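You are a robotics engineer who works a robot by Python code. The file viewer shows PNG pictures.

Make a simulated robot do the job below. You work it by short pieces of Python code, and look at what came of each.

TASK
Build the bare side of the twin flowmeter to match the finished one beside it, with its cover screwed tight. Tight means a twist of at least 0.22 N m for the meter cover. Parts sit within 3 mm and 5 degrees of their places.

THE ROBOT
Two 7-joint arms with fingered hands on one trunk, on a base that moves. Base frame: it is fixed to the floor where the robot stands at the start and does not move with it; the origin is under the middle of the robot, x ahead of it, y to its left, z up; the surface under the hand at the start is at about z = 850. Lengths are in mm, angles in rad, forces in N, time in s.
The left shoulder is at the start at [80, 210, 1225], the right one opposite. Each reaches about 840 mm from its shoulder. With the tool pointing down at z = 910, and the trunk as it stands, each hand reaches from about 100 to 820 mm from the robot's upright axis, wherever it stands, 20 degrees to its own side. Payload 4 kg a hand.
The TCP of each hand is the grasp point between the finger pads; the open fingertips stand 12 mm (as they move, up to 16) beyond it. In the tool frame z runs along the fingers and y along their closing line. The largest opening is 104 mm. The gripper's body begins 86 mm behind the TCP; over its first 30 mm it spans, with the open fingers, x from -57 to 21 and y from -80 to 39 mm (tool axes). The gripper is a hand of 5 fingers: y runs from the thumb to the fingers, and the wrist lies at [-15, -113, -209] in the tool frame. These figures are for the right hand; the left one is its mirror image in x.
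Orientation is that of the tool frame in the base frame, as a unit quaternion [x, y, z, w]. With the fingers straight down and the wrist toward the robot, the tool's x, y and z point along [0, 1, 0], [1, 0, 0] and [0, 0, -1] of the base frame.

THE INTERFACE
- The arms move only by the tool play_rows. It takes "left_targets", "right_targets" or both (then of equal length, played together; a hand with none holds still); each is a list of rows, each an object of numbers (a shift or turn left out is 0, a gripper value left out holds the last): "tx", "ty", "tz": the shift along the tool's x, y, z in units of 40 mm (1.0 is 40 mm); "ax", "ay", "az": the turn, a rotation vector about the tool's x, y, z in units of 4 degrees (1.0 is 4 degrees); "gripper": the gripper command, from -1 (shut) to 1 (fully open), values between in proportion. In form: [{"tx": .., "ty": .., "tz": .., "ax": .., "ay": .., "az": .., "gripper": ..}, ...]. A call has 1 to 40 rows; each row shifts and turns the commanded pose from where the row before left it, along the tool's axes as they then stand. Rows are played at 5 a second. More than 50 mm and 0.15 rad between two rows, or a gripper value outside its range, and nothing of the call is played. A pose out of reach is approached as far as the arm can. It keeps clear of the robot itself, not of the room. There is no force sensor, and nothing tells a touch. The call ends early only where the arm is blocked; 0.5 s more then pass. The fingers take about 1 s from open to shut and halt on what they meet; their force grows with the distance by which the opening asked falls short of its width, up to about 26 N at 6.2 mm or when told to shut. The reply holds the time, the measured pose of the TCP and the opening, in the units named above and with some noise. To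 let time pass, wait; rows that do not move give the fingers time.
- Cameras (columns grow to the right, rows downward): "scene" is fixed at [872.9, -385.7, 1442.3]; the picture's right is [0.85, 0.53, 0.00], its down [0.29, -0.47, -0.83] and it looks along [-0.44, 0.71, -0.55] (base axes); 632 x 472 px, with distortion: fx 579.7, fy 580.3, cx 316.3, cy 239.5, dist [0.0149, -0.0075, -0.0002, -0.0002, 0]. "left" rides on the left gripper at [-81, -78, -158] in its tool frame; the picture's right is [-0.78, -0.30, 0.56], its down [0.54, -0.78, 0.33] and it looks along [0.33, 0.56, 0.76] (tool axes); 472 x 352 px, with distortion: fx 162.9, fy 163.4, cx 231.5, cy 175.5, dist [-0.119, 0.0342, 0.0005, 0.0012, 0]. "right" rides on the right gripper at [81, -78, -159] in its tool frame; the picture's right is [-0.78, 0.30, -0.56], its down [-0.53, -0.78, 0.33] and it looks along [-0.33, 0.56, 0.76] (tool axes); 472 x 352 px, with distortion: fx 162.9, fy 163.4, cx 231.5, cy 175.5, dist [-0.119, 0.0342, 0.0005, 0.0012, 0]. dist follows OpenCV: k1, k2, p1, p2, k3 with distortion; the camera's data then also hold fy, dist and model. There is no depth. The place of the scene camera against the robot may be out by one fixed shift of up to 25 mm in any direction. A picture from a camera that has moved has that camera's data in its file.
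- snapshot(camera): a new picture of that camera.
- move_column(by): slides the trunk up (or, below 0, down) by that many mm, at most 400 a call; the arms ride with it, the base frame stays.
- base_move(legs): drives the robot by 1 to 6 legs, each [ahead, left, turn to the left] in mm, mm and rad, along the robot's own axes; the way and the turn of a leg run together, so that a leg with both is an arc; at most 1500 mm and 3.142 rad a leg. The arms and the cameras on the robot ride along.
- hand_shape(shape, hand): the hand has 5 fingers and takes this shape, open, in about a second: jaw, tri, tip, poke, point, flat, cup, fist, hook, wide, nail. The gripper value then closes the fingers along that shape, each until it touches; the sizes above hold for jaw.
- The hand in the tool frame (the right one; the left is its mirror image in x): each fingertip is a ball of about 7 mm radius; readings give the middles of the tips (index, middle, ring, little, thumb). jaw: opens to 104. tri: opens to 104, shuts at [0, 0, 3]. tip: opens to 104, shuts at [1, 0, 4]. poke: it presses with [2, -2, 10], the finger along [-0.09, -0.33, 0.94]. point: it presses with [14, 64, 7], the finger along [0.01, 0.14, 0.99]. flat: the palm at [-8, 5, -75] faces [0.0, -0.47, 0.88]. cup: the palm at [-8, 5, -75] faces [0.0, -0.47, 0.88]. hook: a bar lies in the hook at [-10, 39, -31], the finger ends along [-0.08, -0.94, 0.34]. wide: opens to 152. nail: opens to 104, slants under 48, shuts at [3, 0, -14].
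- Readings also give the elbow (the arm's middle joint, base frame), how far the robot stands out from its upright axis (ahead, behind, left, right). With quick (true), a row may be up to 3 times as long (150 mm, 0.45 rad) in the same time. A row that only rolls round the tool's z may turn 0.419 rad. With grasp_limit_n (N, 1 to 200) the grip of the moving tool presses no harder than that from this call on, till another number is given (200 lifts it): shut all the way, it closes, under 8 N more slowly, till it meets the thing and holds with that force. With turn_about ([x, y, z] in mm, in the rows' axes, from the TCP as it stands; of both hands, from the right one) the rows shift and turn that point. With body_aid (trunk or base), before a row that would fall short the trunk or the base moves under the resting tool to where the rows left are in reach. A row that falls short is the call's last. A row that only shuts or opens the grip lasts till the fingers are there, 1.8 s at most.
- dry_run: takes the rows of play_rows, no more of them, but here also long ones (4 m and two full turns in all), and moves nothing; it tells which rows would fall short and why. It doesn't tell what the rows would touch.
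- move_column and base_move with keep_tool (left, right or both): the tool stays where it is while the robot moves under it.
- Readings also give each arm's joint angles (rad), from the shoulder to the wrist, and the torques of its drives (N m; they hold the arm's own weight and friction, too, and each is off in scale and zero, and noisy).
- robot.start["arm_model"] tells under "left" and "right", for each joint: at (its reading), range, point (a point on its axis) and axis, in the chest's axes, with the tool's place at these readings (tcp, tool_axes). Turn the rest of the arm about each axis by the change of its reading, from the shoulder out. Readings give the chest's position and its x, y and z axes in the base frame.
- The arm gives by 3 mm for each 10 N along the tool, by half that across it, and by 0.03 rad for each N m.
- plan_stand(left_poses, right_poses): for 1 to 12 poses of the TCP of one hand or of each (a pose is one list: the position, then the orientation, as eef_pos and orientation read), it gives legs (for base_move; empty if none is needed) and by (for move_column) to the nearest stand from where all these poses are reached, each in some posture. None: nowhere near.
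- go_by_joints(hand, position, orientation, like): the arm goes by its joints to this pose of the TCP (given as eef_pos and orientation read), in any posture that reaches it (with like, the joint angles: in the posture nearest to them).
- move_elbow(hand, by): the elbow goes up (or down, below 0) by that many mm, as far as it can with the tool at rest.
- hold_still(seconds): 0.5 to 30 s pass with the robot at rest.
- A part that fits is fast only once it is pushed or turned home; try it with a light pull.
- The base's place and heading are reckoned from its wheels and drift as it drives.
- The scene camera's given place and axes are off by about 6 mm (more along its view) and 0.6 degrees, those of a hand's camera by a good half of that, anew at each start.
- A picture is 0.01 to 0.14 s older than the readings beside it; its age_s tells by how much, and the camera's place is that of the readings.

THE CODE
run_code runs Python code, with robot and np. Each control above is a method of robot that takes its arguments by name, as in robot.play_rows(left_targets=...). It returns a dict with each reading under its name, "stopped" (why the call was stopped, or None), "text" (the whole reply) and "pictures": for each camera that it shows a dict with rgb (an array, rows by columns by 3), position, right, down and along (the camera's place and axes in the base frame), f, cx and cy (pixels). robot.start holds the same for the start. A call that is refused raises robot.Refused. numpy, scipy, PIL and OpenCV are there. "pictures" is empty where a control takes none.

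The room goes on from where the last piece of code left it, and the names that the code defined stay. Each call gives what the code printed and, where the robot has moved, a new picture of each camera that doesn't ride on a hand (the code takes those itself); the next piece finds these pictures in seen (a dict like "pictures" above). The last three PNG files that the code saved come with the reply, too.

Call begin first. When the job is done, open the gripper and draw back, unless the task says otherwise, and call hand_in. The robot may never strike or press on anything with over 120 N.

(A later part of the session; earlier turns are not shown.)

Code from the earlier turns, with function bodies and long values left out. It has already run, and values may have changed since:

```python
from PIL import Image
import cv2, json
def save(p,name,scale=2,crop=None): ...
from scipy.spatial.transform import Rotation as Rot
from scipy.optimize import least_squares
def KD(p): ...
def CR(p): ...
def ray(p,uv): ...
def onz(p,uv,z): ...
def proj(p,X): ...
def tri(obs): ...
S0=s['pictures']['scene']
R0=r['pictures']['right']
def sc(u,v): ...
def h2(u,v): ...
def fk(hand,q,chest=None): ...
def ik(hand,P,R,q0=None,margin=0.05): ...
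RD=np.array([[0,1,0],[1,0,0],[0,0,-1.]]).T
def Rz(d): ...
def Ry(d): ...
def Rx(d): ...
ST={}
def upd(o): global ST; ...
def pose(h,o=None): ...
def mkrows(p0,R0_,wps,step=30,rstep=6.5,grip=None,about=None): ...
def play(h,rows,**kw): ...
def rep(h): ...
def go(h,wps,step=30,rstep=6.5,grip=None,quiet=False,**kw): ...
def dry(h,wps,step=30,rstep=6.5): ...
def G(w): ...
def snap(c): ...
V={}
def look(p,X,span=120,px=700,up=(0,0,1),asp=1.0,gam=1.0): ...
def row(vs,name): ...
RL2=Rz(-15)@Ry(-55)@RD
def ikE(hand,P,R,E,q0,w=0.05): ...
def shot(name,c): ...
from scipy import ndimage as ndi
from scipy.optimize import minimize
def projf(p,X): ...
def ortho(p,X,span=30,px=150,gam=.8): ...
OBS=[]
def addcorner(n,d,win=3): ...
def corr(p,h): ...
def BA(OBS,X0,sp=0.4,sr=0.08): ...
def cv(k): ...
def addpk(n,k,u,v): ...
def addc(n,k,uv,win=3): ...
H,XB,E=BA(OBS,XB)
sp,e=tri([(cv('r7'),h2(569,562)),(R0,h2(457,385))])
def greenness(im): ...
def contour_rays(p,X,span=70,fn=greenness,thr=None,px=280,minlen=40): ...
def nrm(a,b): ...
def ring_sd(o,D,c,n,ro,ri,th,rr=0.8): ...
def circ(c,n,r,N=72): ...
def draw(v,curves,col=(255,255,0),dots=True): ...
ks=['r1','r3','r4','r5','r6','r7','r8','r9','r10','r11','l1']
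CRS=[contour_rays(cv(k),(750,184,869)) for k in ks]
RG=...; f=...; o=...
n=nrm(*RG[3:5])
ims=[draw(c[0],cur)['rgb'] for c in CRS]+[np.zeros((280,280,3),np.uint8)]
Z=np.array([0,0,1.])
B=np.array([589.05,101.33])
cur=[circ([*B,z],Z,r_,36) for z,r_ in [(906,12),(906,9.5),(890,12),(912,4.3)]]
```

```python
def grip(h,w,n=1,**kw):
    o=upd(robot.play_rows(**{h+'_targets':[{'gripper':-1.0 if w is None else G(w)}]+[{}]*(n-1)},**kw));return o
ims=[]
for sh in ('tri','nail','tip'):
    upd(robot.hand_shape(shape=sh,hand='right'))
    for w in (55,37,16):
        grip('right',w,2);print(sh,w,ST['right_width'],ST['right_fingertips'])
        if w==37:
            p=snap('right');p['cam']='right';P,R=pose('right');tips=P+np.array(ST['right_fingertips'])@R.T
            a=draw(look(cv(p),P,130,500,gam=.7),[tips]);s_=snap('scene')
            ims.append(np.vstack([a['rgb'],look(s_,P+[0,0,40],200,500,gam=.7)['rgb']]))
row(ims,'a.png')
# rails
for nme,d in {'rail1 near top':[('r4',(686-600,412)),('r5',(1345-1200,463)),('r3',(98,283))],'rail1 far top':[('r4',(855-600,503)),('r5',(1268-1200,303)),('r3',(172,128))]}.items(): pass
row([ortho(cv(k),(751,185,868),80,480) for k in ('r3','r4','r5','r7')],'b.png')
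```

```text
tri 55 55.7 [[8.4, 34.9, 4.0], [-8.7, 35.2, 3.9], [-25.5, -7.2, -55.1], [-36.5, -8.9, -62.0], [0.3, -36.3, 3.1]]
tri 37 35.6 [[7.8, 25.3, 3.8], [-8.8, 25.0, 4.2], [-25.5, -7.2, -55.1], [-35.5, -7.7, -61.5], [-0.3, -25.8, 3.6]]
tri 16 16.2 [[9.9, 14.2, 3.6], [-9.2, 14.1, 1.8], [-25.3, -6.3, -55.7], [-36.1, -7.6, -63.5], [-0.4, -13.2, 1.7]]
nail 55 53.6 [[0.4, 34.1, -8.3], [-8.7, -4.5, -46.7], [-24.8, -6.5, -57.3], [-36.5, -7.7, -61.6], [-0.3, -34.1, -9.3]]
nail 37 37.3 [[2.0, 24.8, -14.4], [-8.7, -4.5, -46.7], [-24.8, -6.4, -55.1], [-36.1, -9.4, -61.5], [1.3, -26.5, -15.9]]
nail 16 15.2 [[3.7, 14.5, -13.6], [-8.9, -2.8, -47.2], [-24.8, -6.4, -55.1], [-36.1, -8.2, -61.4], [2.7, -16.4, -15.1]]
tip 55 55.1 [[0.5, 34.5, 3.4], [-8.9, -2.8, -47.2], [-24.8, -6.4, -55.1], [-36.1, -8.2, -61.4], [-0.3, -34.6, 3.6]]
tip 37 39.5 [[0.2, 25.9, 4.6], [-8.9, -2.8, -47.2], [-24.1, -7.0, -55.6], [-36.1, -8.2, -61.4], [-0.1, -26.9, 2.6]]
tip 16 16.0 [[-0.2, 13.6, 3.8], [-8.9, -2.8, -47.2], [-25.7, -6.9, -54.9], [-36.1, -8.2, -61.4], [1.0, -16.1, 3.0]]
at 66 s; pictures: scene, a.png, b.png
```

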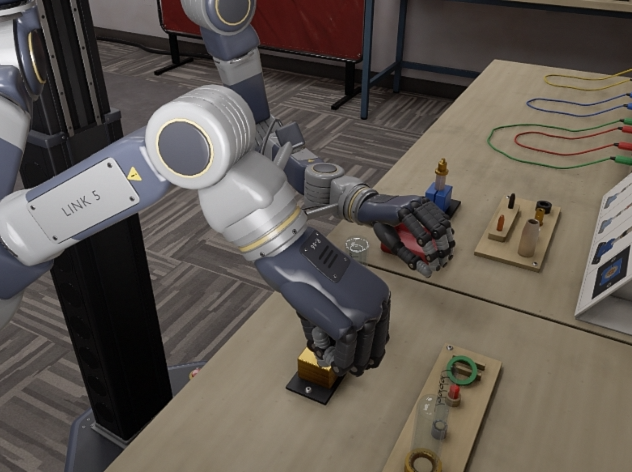

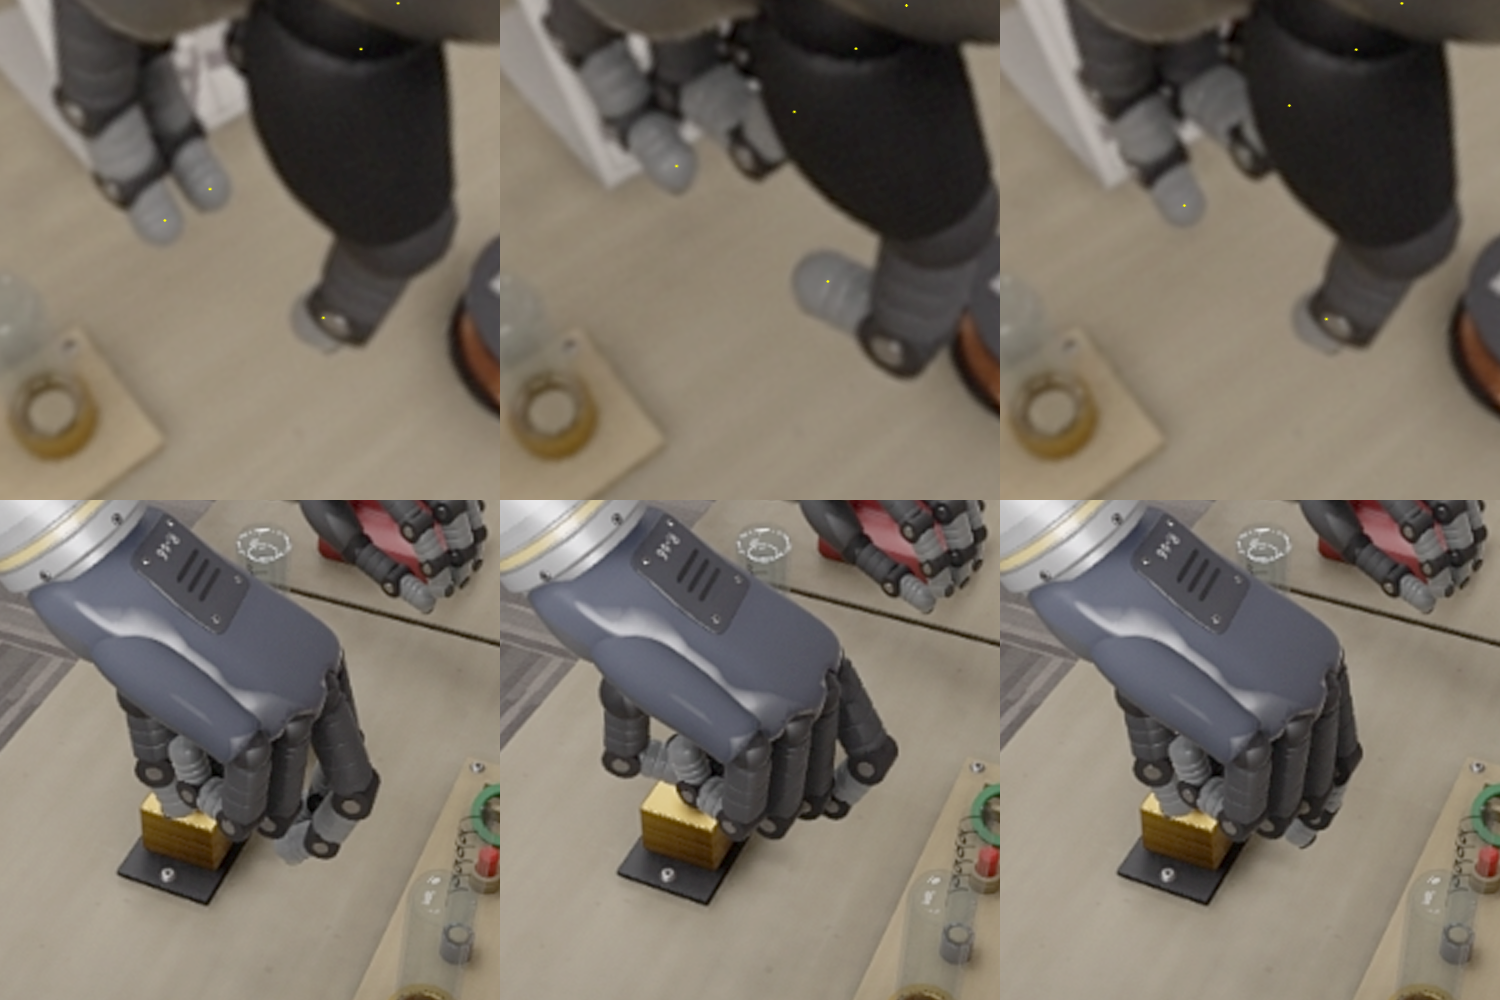

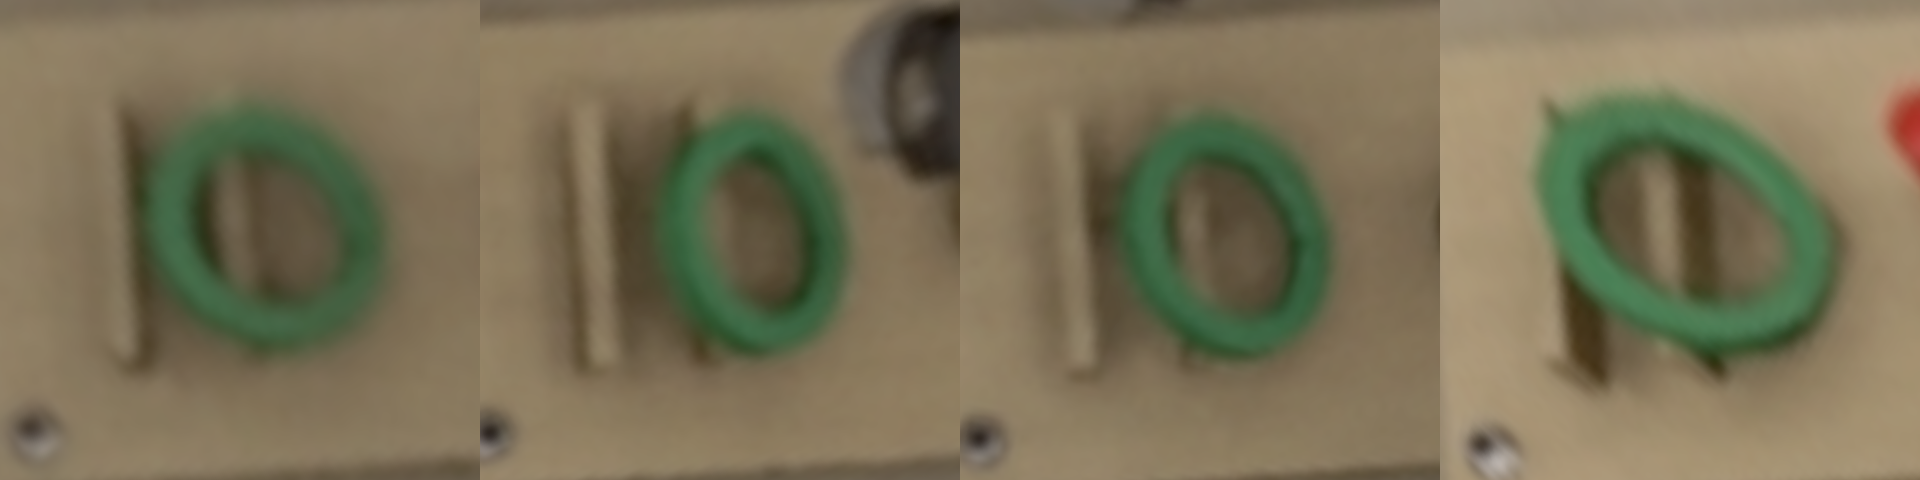

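```python
def seg(a,b,n=12): return np.linspace(np.array(a,float),np.array(b,float),n)
print(tri([(cv('r4'),h2(318,468)),(cv('r5'),h2(322,418)),(cv('r7'),h2(126,134)),(cv('r9'),h2(143,255))]))
print(tri([(cv('r4'),h2(363,369)),(cv('r5'),h2(417,392)),(cv('r7'),h2(221,105))]))
ex=Rz(4.2)@[1,0,0];ey=Rz(4.2)@[0,1,0]
def box(c,lx,ly,z0,z1):
    c=np.array([*c,0.]);P=[c+a*lx/2*ex+b*ly/2*ey for a,b in[(1,1),(1,-1),(-1,-1),(-1,1)]]
    return [seg(P[i]+[0,0,z1],P[(i+1)%4]+[0,0,z1],10 if i%2 else 3) for i in range(4)]+[seg(p+[0,0,z0],p+[0,0,z1],3) for p in P]
cur=box((751,205),44,4.5,859.5,868)+box((752.3,185.3),44,4.5,859.5,868)
row([draw(look(cv(k),(751,192,865),70,450,gam=.7),cur) for k in ('r4','r7','r9','l1')],'a.png')
FL=np.array([757.4,133.5]);TB=np.array([760.5,81]);CV=np.array([765,19])
cur=[circ([*FL,z],Z,r_,16) for z,r_ in[(884,5),(870,5),(870,8),(860,8)]]+[circ([*TB,z],Z,8,20) for z in(860,873,962)]+[circ([*CV,z],Z,r_,24) for z,r_ in[(860,19.5),(877,19.5),(970,15)]]
row([draw(look(cv(k),(760,75,915),175,600,gam=.8),cur) for k in ('r7','r9','r10')],'b.png')
```

```text
(array([711.26, 230.23, 854.83]), [[-0.4, -1.2], [0.4, 0.3], [0.9, 3.0], [0.1, -1.7]])
(array([787.66, 235.98, 860.72]), [[-0.4, 0.3], [0.4, 0.1], [0.0, 0.0]])
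at 66 s; pictures: a.png, b.png
```

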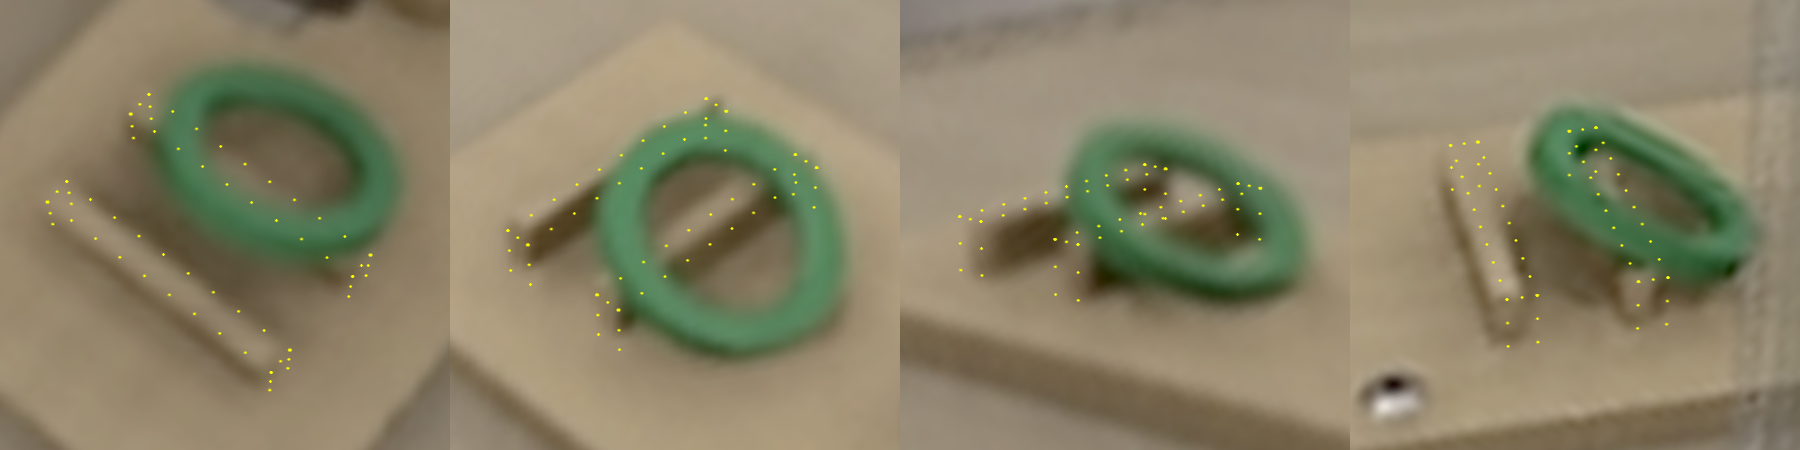

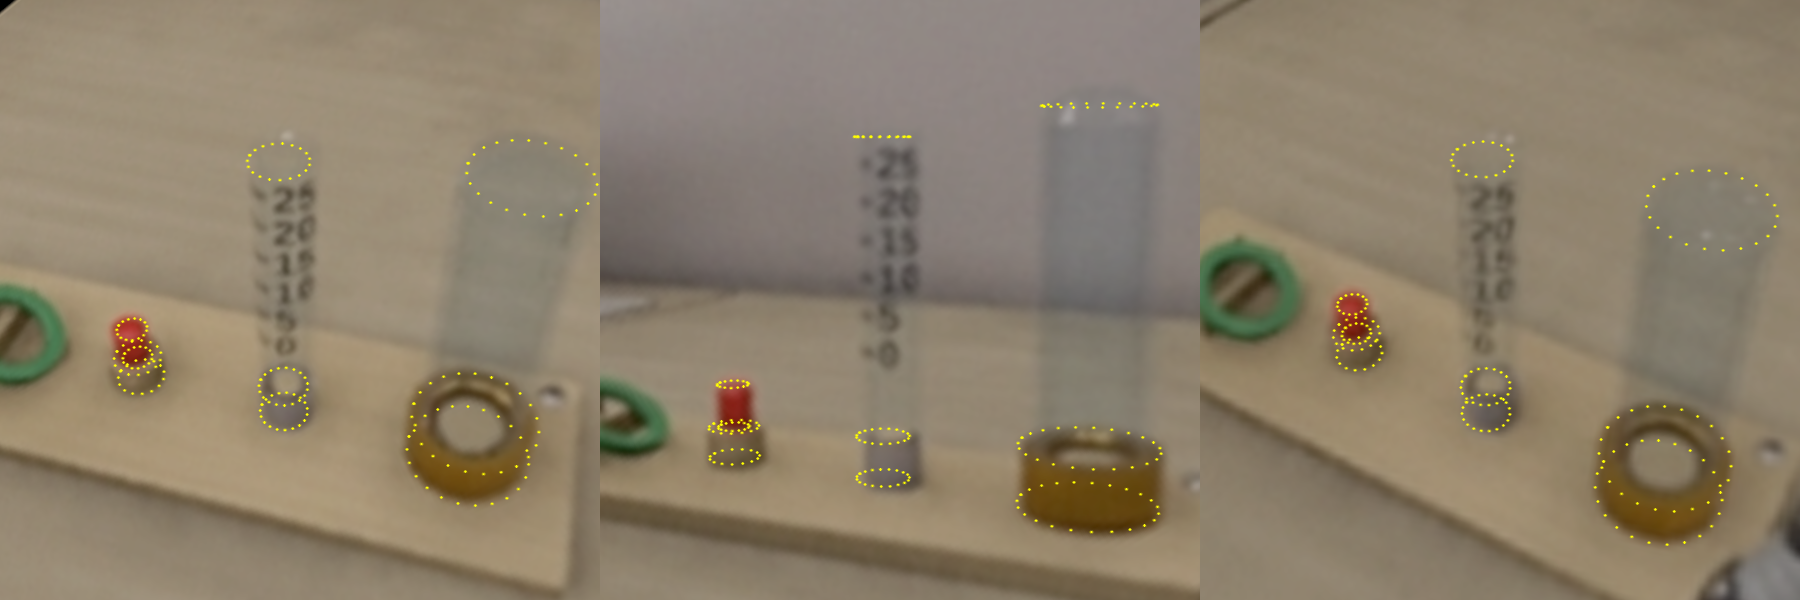

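```python
def perr(h,P,R):
    p,r=pose(h);return np.array(P)-p,np.degrees(Rot.from_matrix(R@r.T).as_rotvec())
def servo(h,P,R,n=3,tol=0.35,rtol=0.35,gain=1.0):
    for i in range(n):
        upd(robot.hold_still(seconds=0.5))
        d,a=perr(h,P,R)
        if np.abs(d).max()<tol and np.abs(a).max()<rtol: break
        p,r=pose(h)
        go(h,[(p+gain*d,Rot.from_rotvec(np.radians(a*gain)).as_matrix()@r)],step=10,rstep=3,quiet=True)
    else: upd(robot.hold_still(seconds=0.5))
    d,a=perr(h,P,R);print('servo',h,'n',i,'err',d,a,'w',ST[h+'_width'])
def unit(v): v=np.array(v,float);return v/np.linalg.norm(v)
def about(ax,deg): return Rot.from_rotvec(unit(ax)*np.radians(deg)).as_matrix()
rc=np.array([751.1,180.6,870.2]);rn=nrm(1.5,-27)
e1=unit(np.cross(Z,rn));e2=np.cross(rn,e1);print(e1,e2)
u=np.cos(np.radians(15))*e1-np.sin(np.radians(15))*e2
zt=-unit(Z-(Z@u)*u);zt=about(u,5)@zt
RGR=np.array([np.cross(u,zt),u,zt]).T;print(RGR,np.degrees(np.arccos(-zt@rn)))
PGR=rc+0.8*rn-RGR@np.array([0,-0.5,3.5]);print(PGR)
go('left',[((560,320,980),RL2),((500,360,1000),RL2)])
grip('right',52)
go('right',[((730,150,1045),RD),(PGR+[0,10,130],RGR),(PGR+[0,0,35],RGR)])
servo('right',PGR+[0,0,35],RGR)
def tipsW(h):
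    P,R=pose(h);return P+np.array(ST[h+'_fingertips'])@R.T
def ringcur(c,n,N=30): return [circ(c+s_*n*2.2,n,r_,N) for s_ in(1,-1) for r_ in (18.8,13.1)]
shot('r12','right');print(tipsW('right')[[0,4]])
row([draw(look(cv('r12'),rc+[0,0,15],120,600,gam=.7),ringcur(rc,rn)+[tipsW('right')[[0,4]]]),look(snap('scene'),rc+[0,-30,50],260,600,gam=.7)],'a.png')
```

```text
[ 1.    0.05 -0.  ] [-0.05  0.89  0.45]
[[ 0.19  0.98 -0.1 ]
 [ 0.98 -0.18  0.11]
 [ 0.09 -0.12 -0.99]] 21.234691902093527
[751.95 179.77 874.32]
left t 67.7 pos [507.3 353.  997.2] eul [ -0.34 -54.98 -14.66] w 10.7 q [1.581, 1.038, -2.566, 2.227, -1.344, -0.874, 1.957] elb [156.4, 695.0, 1087.3]
right t 72.8 pos [750.8 178.  908.4] eul [  4.94   6.49 -10.62] w 50.7 q [0.11, 1.115, -1.04, 0.944, 0.531, -1.279, 0.927] elb [433.4, -36.5, 1084.6]
servo right n 1 err [-0.25 -0.23  0.02] [0.11 0.25 0.13] w 50.7
[[783.66 174.81 901.89]
 [719.35 186.83 909.83]]
at 75 s; pictures: scene, a.png
```

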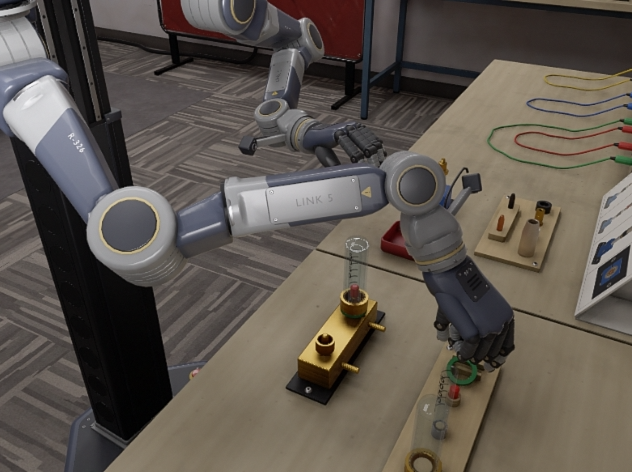

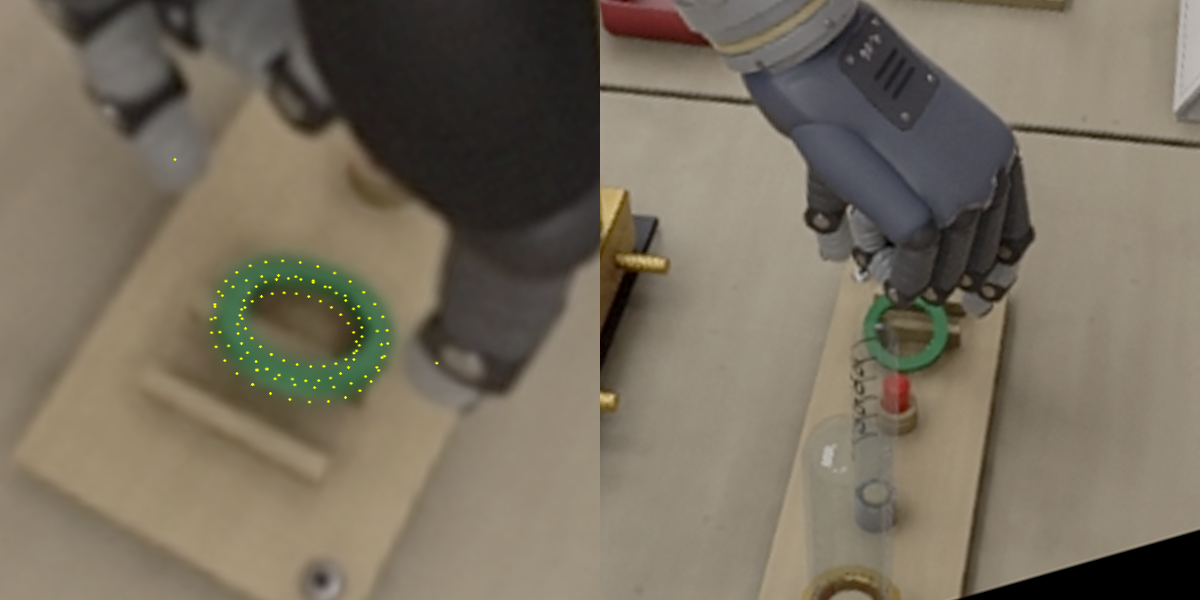

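```python
PGR=PGR+[-0.4,-0.3,0]
go('right',[(PGR+[0,0,10],RGR)],step=10);go('right',[(PGR,RGR)],step=4)
servo('right',PGR,RGR,n=2)
shot('r13','right');print(tipsW('right')[[0,4]])
row([draw(look(cv('r13'),rc,90,600,gam=.7),ringcur(rc,rn)+[tipsW('right')[[0,4]]]),look(snap('scene'),rc+[0,-20,30],200,600,gam=.7)],'a.png')
```

```text
right t 75.8 pos [750.4 179.1 884.6] eul [  5.24   7.14 -10.09] w 50.7 q [0.098, 1.08, -1.04, 0.899, 0.52, -1.22, 0.915] elb [427.6, -31.6, 1075.4]
right t 76.8 pos [754.8 180.3 873.5] eul [  4.76   6.64 -10.63] w 50.8 q [0.08, 1.073, -1.044, 0.866, 0.501, -1.196, 0.927] elb [427.7, -28.1, 1071.6]
servo right n 1 err [-0.85  0.87  0.02] [0.25 0.07 0.12] w 51.4
[[783.25 173.09 866.95]
 [719.47 185.71 874.97]]
at 80 s; pictures: scene, a.png
```

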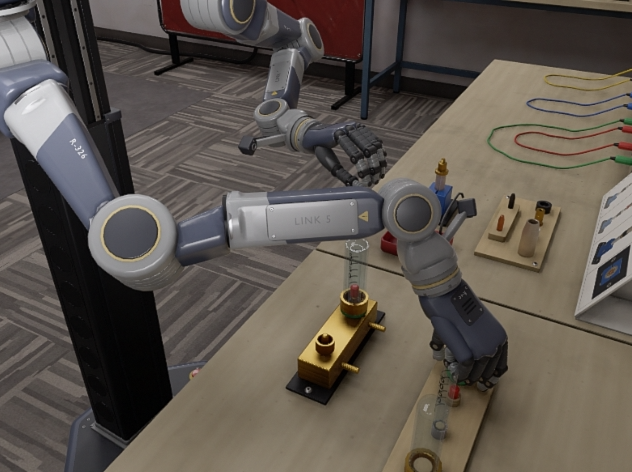

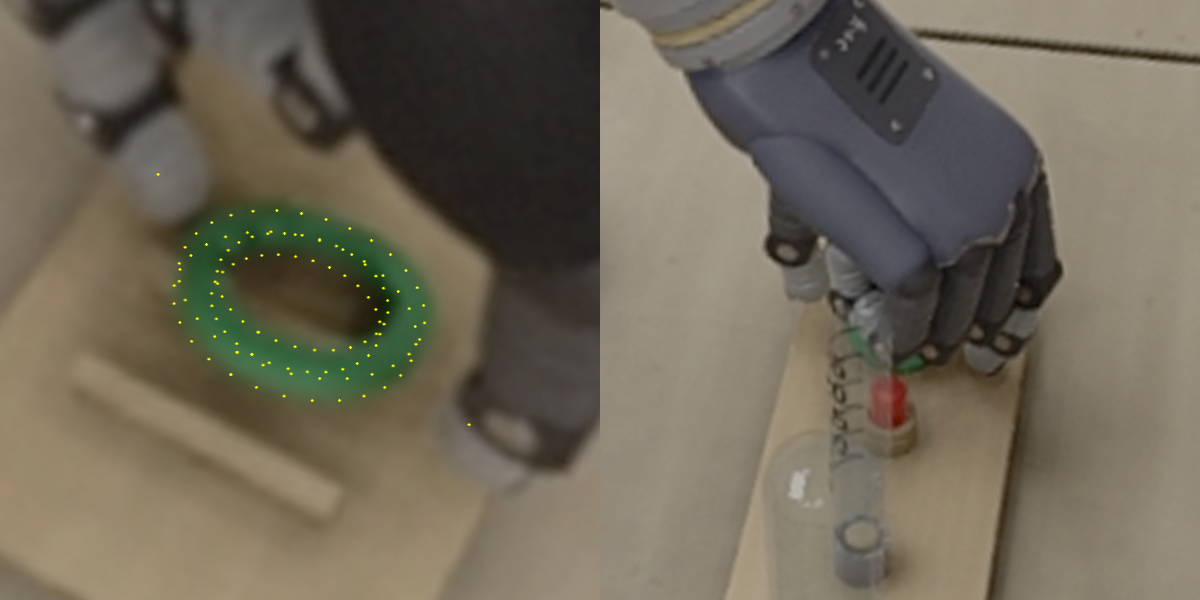

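```python
grip('right',43,2);print(ST['right_width'])
o=grip('right',None,4,grasp_limit_n=6);print(ST['right_width'],ST['right_fingertips']);rep('right')
shot('r14','right');print(tipsW('right')[[0,4]])
row([draw(look(cv('r14'),rc,90,600,gam=.7),ringcur(rc,rn)+[tipsW('right')[[0,4]]]),look(snap('scene'),rc+[0,-20,30],200,600,gam=.7)],'a.png')
```

```text
41.6
33.3 [[-0.3, 23.5, 4.1], [-9.0, -4.6, -52.7], [-25.0, -7.8, -60.9], [-36.3, -6.9, -66.9], [-0.1, -24.4, 3.4]]
right t 82.8 pos [751.7 179.2 873.7] eul [  4.84   6.73 -10.62] w 33.3 q [0.087, 1.068, -1.042, 0.88, 0.501, -1.201, 0.925] elb [426.0, -29.3, 1068.7]
[[774.17 175.13 866.87]
 [727.53 184.02 873.18]]
at 83 s; pictures: scene, a.png
```

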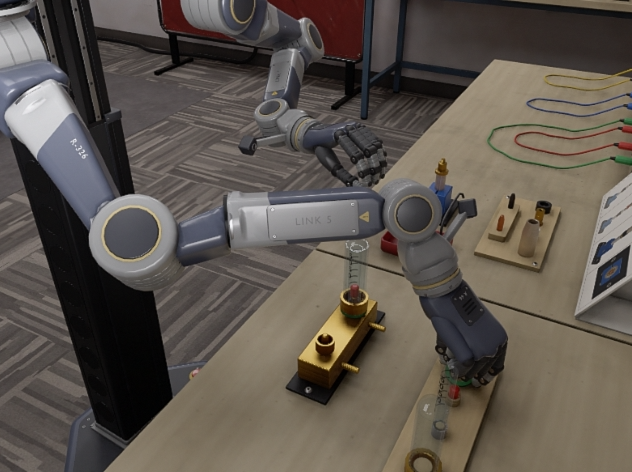

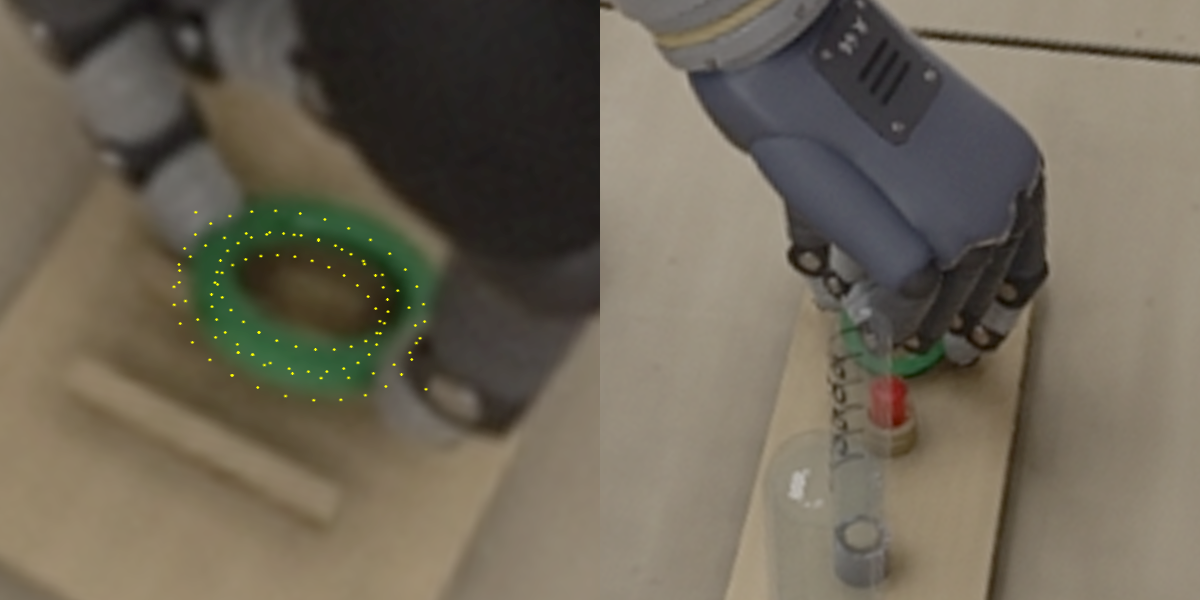

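```python
P,R=pose('right')
go('right',[(P+[0,0,20],R)],step=5)
shot('r15','right');print(ST['right_width'],ST['right_fingertips'])
def fitring(views,c0,n0,ro=19.2,ri=12.7,th=4.4,span=70,thr=0.2,free=False):
    cs=[contour_rays(v,c0,span,thr=thr,px=420) for v in views]
    a0=np.degrees(np.arctan(n0[0]/n0[2]));b0=np.degrees(np.arctan(n0[1]/n0[2]))
    def f(x):
        r_=x[5:7] if free else (ro,ri)
        return np.concatenate([ring_sd(o,D,x[:3],nrm(*x[3:5]),*r_,th,1.2) for _,_,o,D in cs])
    o=least_squares(f,[*c0,a0,b0]+([ro,ri] if free else []),loss='cauchy',f_scale=.4)
    print('ring',o.x,'med',np.median(np.abs(o.fun)))
    return o.x[:3],nrm(*o.x[3:5]),cs
print([np.round((np.percentile(greenness(c[0]['rgb']),98)+np.percentile(greenness(c[0]['rgb']),35))/2,2) for c in CRS])
c,n,cs=fitring([cv('r15')],rc+[0,-2,20],rn)
P,R=pose('right');print(R.T@(c-P),R.T@n)
row([draw(look(cv('r15'),c,80,600,gam=.7),ringcur(c,n)+[tipsW('right')[[0,4]]]),look(snap('scene'),rc+[0,-20,30],200,600,gam=.7)],'a.png')
```

```text
right t 84.5 pos [750.6 180.3 891.6] eul [  4.88   7.14 -10.6 ] w 33.5 q [0.091, 1.091, -1.028, 0.906, 0.511, -1.248, 0.92] elb [432.7, -29.9, 1076.6]
33.5 [[-0.3, 23.5, 4.1], [-9.3, -2.9, -59.4], [-24.5, -5.2, -65.6], [-36.9, -5.0, -70.4], [-0.1, -24.4, 3.4]]
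[np.float64(0.18), np.float64(0.15), np.float64(0.19), np.float64(0.2), np.float64(0.13), np.float64(0.19), np.float64(0.16), np.float64(0.17), np.float64(0.15), np.float64(0.15), np.float64(0.24)]
ring [751.64 177.61 884.57   2.02 -22.19] med 0.23600806034323796
[-2.88  2.44  6.46] [-0.29 -0.01 -0.96]
at 85 s; pictures: scene, a.png
```

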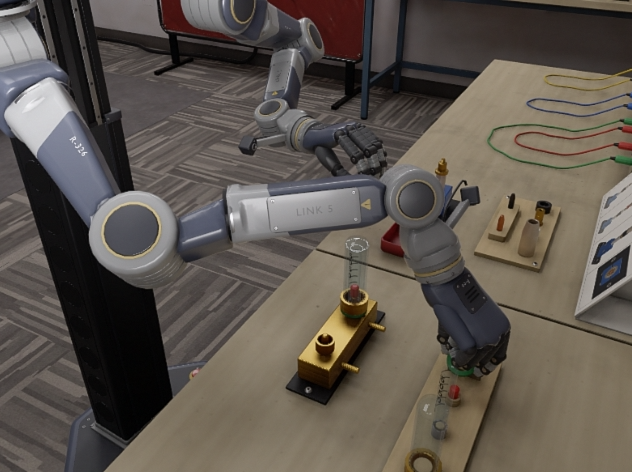

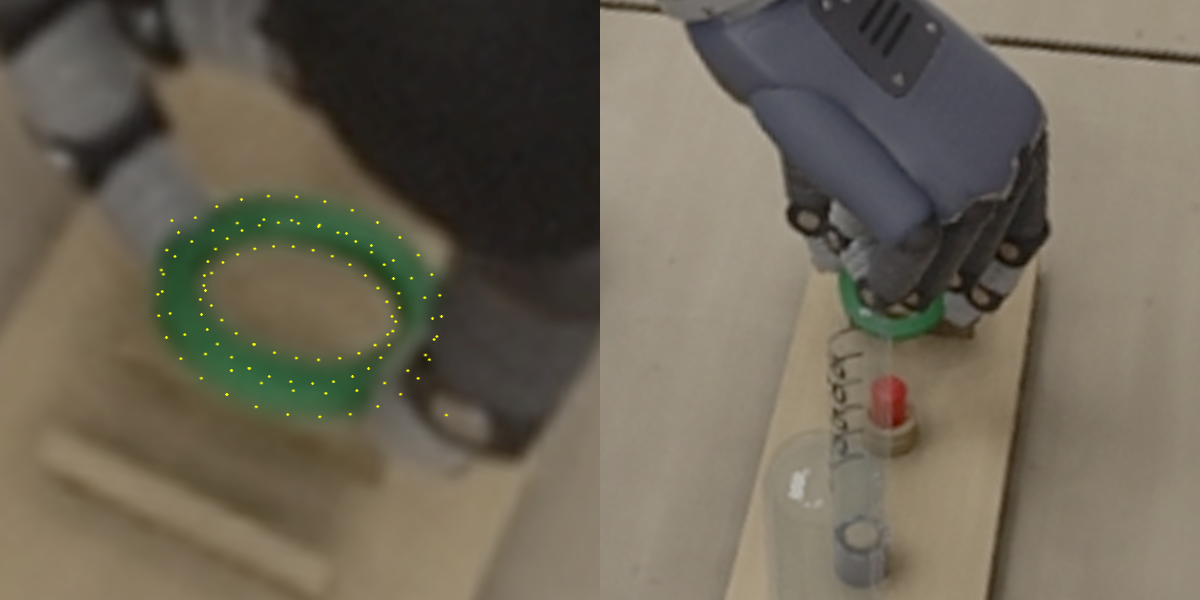

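```python
P,R=pose('right')
go('right',[(P+[0,10,60],R),(P+[-60,0,150],R)],step=15)
S0['cam']='scene';V['s0']=S0
ims=[ortho(S0,XB[n],40,300) for n in ('A','C','pin','flt','plate1','plate2')]
row(ims,'a.png')
```

```text
right t 88.0 pos [ 690.1  179.9 1042.3] eul [  4.9    6.97 -10.61] w 32.5 q [0.176, 1.253, -0.953, 1.3, 0.618, -1.693, 0.991] elb [442.4, -54.6, 1122.0]
at 88 s; pictures: scene, a.png
```

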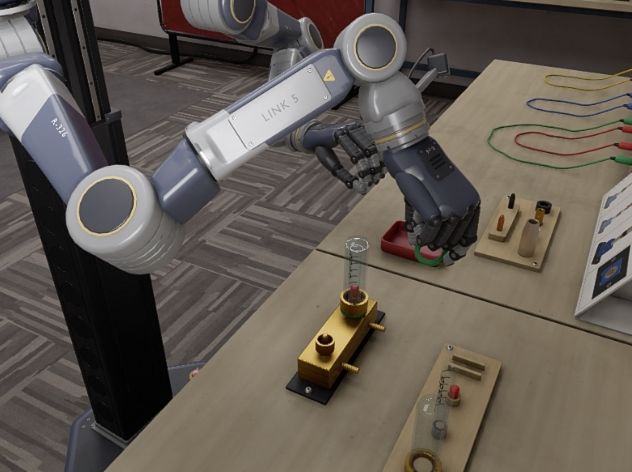

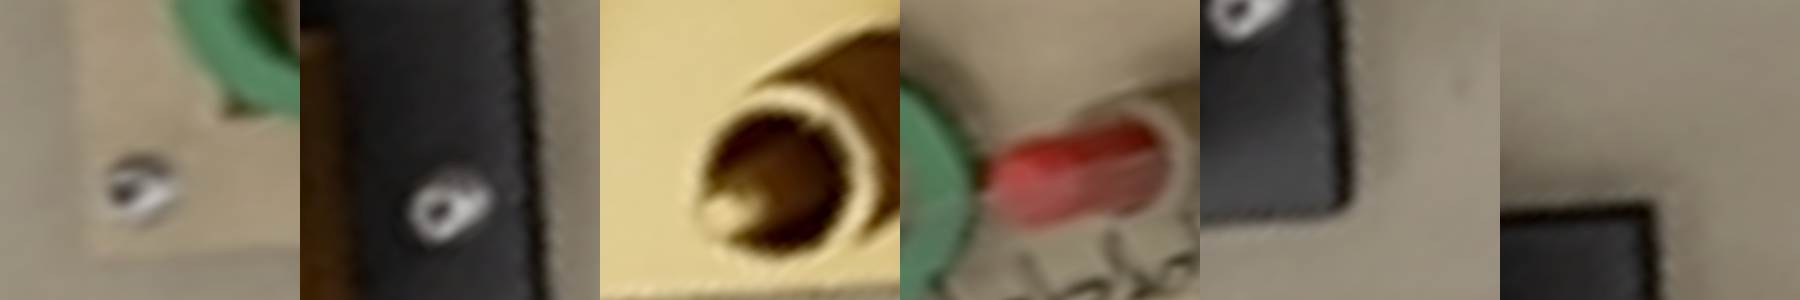

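```python
for n,(u_,v_) in {'A':(125,190),'C':(138,210),'pin':(131,207),'flt':(130,184)}.items():
    OBS.append((n,'s0',projf(S0,XB[n]+np.array([-(v_-149.5),-(u_-149.5),0])*40/300)))
H,XB,E=BA(OBS,XB)
def samp(p,P,ch=None):
    m=projf(p,P);g=p['rgb'].astype(float).mean(-1) if ch is None else ch
    return ndi.map_coordinates(g,[m[...,1],m[...,0]],order=3,mode='nearest')
def rimfit(p,c,r0=10.9,z=None):
    # ridge of the bright rim at radius r0
    g=np.log(p['rgb'].astype(float).mean(-1)+8);g=ndi.spline_filter(g)
    t=np.linspace(0,2*np.pi,90,endpoint=False);U=np.stack([np.cos(t),np.sin(t),0*t],1)
    def S(P):
        m=projf(p,P);return ndi.map_coordinates(g,[m[...,1],m[...,0]],order=3,prefilter=False,mode='nearest')
    def f(x):
        cc=np.array([x[0],x[1],c[2]]);return -np.mean(np.tanh(3*(S(cc+U*(x[2]+.7))-S(cc+U*(x[2]-.7)))))
    o=minimize(f,[c[0],c[1],9.5],method='Nelder-Mead',options=dict(initial_simplex=np.array([c[0],c[1],9.5])+np.vstack([np.zeros(3),np.eye(3)*.6]),xatol=.02,fatol=1e-5))
    return o.x,o.fun
ob=[];ims=[]
for k in ('r1','r2','r3','r7','r8','r10','r11','s0'):
    p=cv(k);x,fv=rimfit(p,(589,101,906));print(k,x,round(fv,2));ob.append((p,projf(p,np.array([x[0],x[1],906.]))))
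    im=ortho(p,(589,101,906),40,220).copy()
    cv2.circle(im,(int((109.5-(x[1]-101)*5.5)*8),int((109.5-(x[0]-589)*5.5)*8)),int(x[2]*5.5*8),(0,255,255),1,cv2.LINE_AA,3);ims.append(im)
print(tri(ob));row(ims,'a.png')
```

```text
rms 0.1792175504666375 []
right [ 2.84  3.2   0.75 -0.02 -0.11 -0.12] [0.79 0.74 0.78 0.13 0.09 0.1 ]
left [ 0.92 -1.32 -2.13 -0.13  0.09 -0.01] [1.22 1.45 1.3  0.19 0.19 0.14]
scene [ 1.99  5.63  8.6  -0.04  0.23 -0.19] [6.37 6.67 3.76 0.51 0.46 0.27]
A [720.53 222.3  861.46] [0.61 0.66 0.95]
C [592.57  55.46 857.67] [0.58 0.61 0.72]
D [579.85 237.   857.6 ] [0.7  0.67 1.18]
card2B [852.54 392.69 854.8 ] [1.13 1.27 1.43]
card2T [1001.81  403.52 1114.99] [2.13 1.82 1.23]
cardTL [1034.04  -60.97 1115.79] [1.96 1.3  1.2 ]
cardTR [1062.57 -476.48 1116.5 ] [3.25 3.2  1.51]
flt [757.52 133.54 883.52] [0.7  0.69 0.93]
pin [589.07 101.33 913.12] [0.54 0.59 0.86]
plate1 [563.62  45.09 853.27] [0.6  0.62 1.09]
plate2 [622.57  49.24 853.11] [0.61 0.61 0.76]
r1 [588.99 100.86   9.7 ] -0.92
r2 [588.66 100.88   9.59] -0.84
r3 [590.51 101.06  10.06] -0.88
r7 [589.14 102.21   9.96] -0.99
r8 [589.04 101.49   9.75] -0.95
r10 [588.62 102.87  10.01] -0.84
r11 [589.24 101.42   9.6 ] -0.96
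s0 [588.36 102.01   9.95] -0.88
(array([589.09, 101.17, 906.96]), [[-0.2, -0.5], [-0.1, -0.5], [-0.7, 1.0], [0.7, 0.5], [0.3, 0.0], [0.9, -0.1], [-0.2, 0.1], [0.2, 0.0]])
at 88 s; pictures: a.png
```

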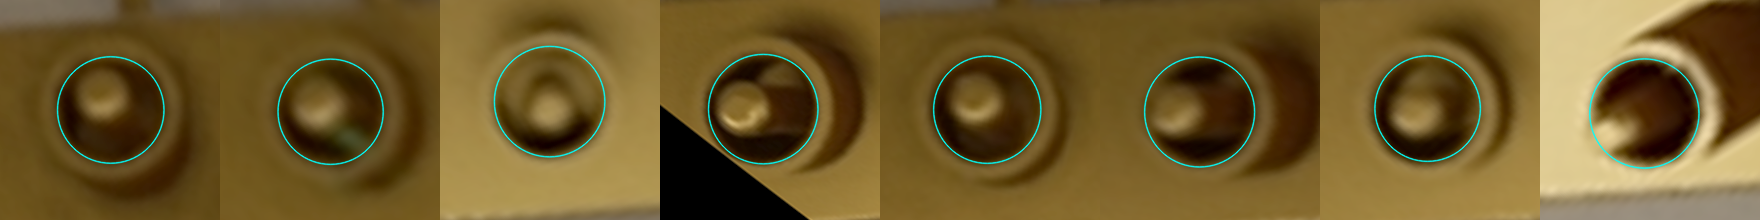

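```python
B=np.array([589.0,101.2,906.5])
def align(a,b):
    ax=np.cross(a,b);s_=np.linalg.norm(ax)
    return np.eye(3) if s_<1e-9 else Rot.from_rotvec(ax/s_*np.arctan2(s_,a@b)).as_matrix()
shot('r16','right');P,R=pose('right')
ct=np.array([-1.1,-0.5,2.4]);nt=unit([-0.29,-0.01,-0.96])
c,n,cs=fitring([cv('r16')],P+R@ct,R@nt);print(R.T@(c-P),R.T@n,ST['right_width'])
nt=R.T@n
RP=Rz(30)@RD;RP=align(RP@nt,Z)@RP
PP=B+[0,0,25]-RP@ct
go('right',[((660,90,1040),Rz(10)@RD),((610,80,1020),RP),(PP+[0,0,30],RP)],step=20,rstep=4)
go('right',[(PP,RP)],step=10)
RL3=Rz(-28)@Ry(-55)@RD
dry('left',[((580,320,970),RL2),((635,250,945),RL3)])
```

```text
ring [ 692.76  172.62 1025.74   -0.7   -18.03] med 0.4586334820174427
[-8.16  5.76 14.94] [-0.23 -0.07 -0.97] 32.5
right t 92.3 pos [588.7 100.2 963.5] eul [-13.13   4.1   29.84] w 32.5 q [0.675, 0.977, -1.276, 1.868, 0.616, -1.522, 0.312] elb [351.2, -157.5, 1048.4]
right t 93.4 pos [589.4 104.1 934.3] eul [-13.14   4.04  29.33] w 32.5 q [0.688, 0.913, -1.335, 1.84, 0.541, -1.463, 0.316] elb [341.7, -153.1, 1036.5]
7 every row is in reach
left fingertips at the last pose, as now bent (base frame): [[640.0, 240.0, 952.0], [648.0, 255.0, 952.0], [653.0, 270.0, 955.0], [653.0, 288.0, 964.0], [629.0, 252.0, 932.0]]
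at 93 s; pictures: scene
```

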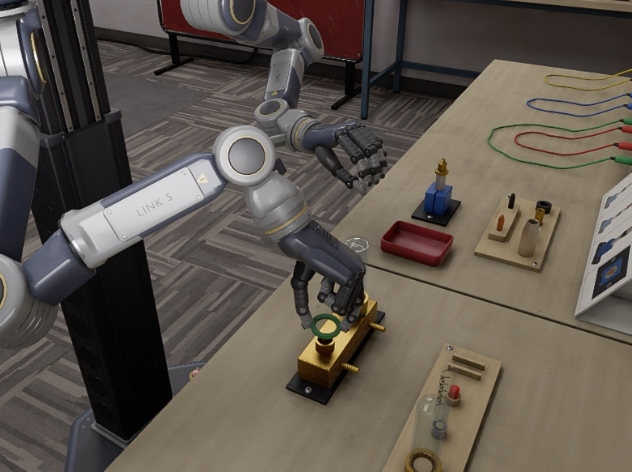

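```python
go('left',[((580,320,970),RL2),((635,250,945),RL3)],step=20)
def three(tag):
    upd(robot.hold_still(seconds=0.5));out=[]
    for c_ in ('right','left','scene'):
        p=snap(c_);p['cam']=c_
        if c_!='scene': p['tcp'],p['R']=pose(c_)
        V[tag+c_[0]]=p;out.append(cv(p))
    return out
vs=three('a1');P,R=pose('right')
def bosscur(N=30): return [circ(B,Z,12.3,N),circ(B,Z,9.7,N),circ(B+[0,0,5.5],Z,4.3,12),circ(B-[0,0,16],Z,12.3,N)]
row([draw(look(v,B+[0,0,12],90,560,gam=.7),bosscur(),(0,255,255)) for v in vs],'a.png')
save(V['a1l'],'l.png',2)
```

```text
left t 95.9 pos [631.8 249.4 944.7] eul [  0.53 -54.81 -28.19] w 10.7 q [1.016, 0.778, -1.998, 1.707, -1.29, -0.52, 2.032] elb [269.4, 621.5, 1017.2]
at 96 s; pictures: scene, a.png, l.png
```

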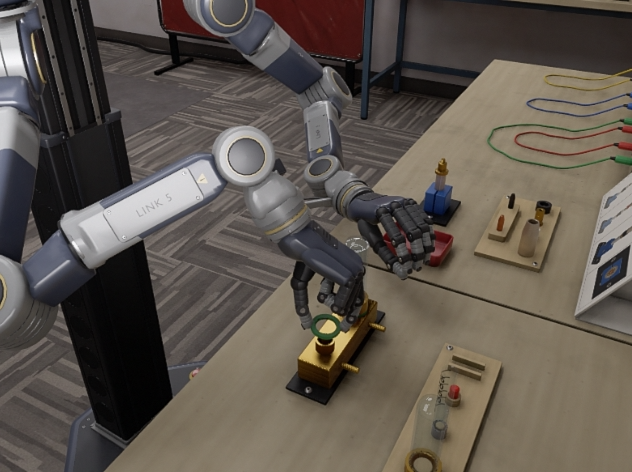

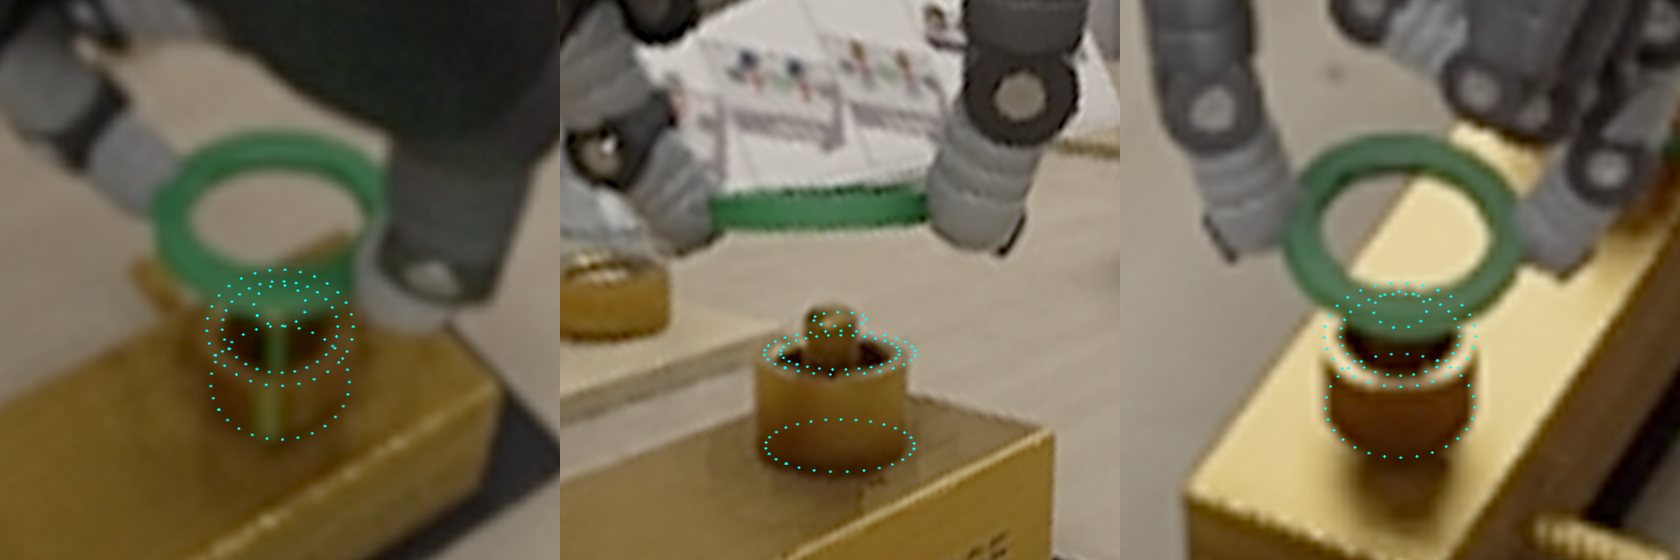

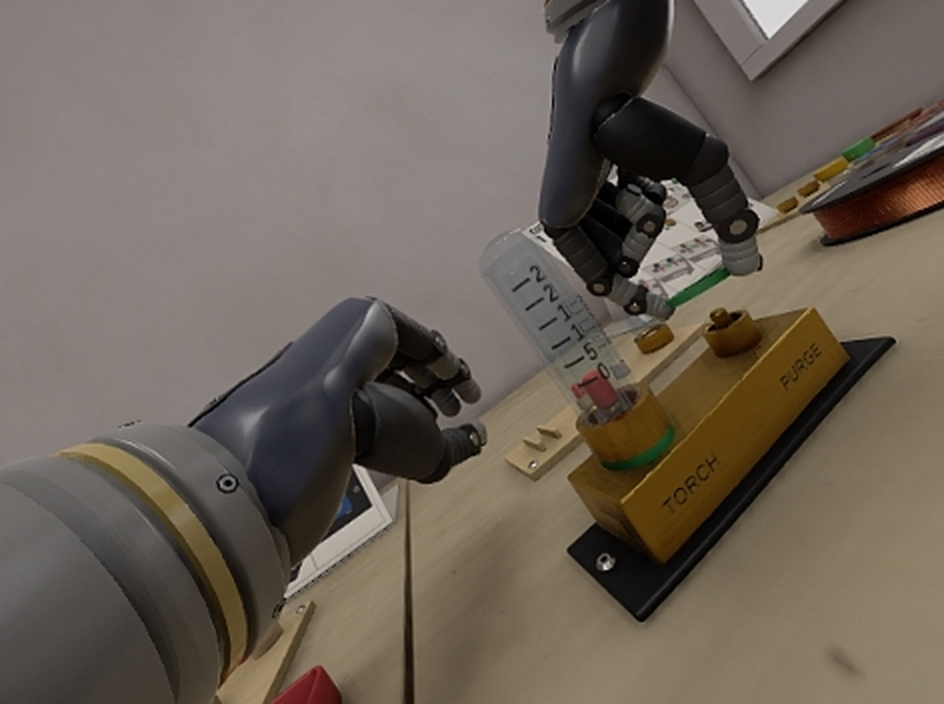

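```python
LOC={'right':np.zeros(3),'left':np.zeros(3),'scene':np.zeros(3)}
def cv(k):
    p=V[k] if isinstance(k,str) else k
    q=corr(p,H[p['cam']]);q['position']=q['position']+LOC[p['cam']];return q
v=look(cv('a1l'),B+[0,0,12],90,560)
LOC['left']=(8*v['right']-1*v['down'])*90/560
vs=[cv('a1'+c_) for c_ in 'rls']
c,n,cs=fitring(vs,P+R@ct,Z,free=True,span=60)
c,n,cs=fitring(vs,c,n,ro=18.9,ri=12.9,th=5,span=60)
print(R.T@(c-P),R.T@n)
row([draw(draw(look(v,B+[0,0,12],70,560,gam=.7),bosscur(),(0,255,255)),ringcur(c,n)) for v in vs],'a.png')
```

```text
ring [589.89 101.65 932.46   1.35   2.11  17.87  13.23] med 0.5905023113953767
ring [589.8  101.53 933.3    1.01   2.38] med 0.8367067225764063
[-1.97 -0.62  1.33] [-0.2  -0.03 -0.98]
at 96 s; pictures: a.png
```

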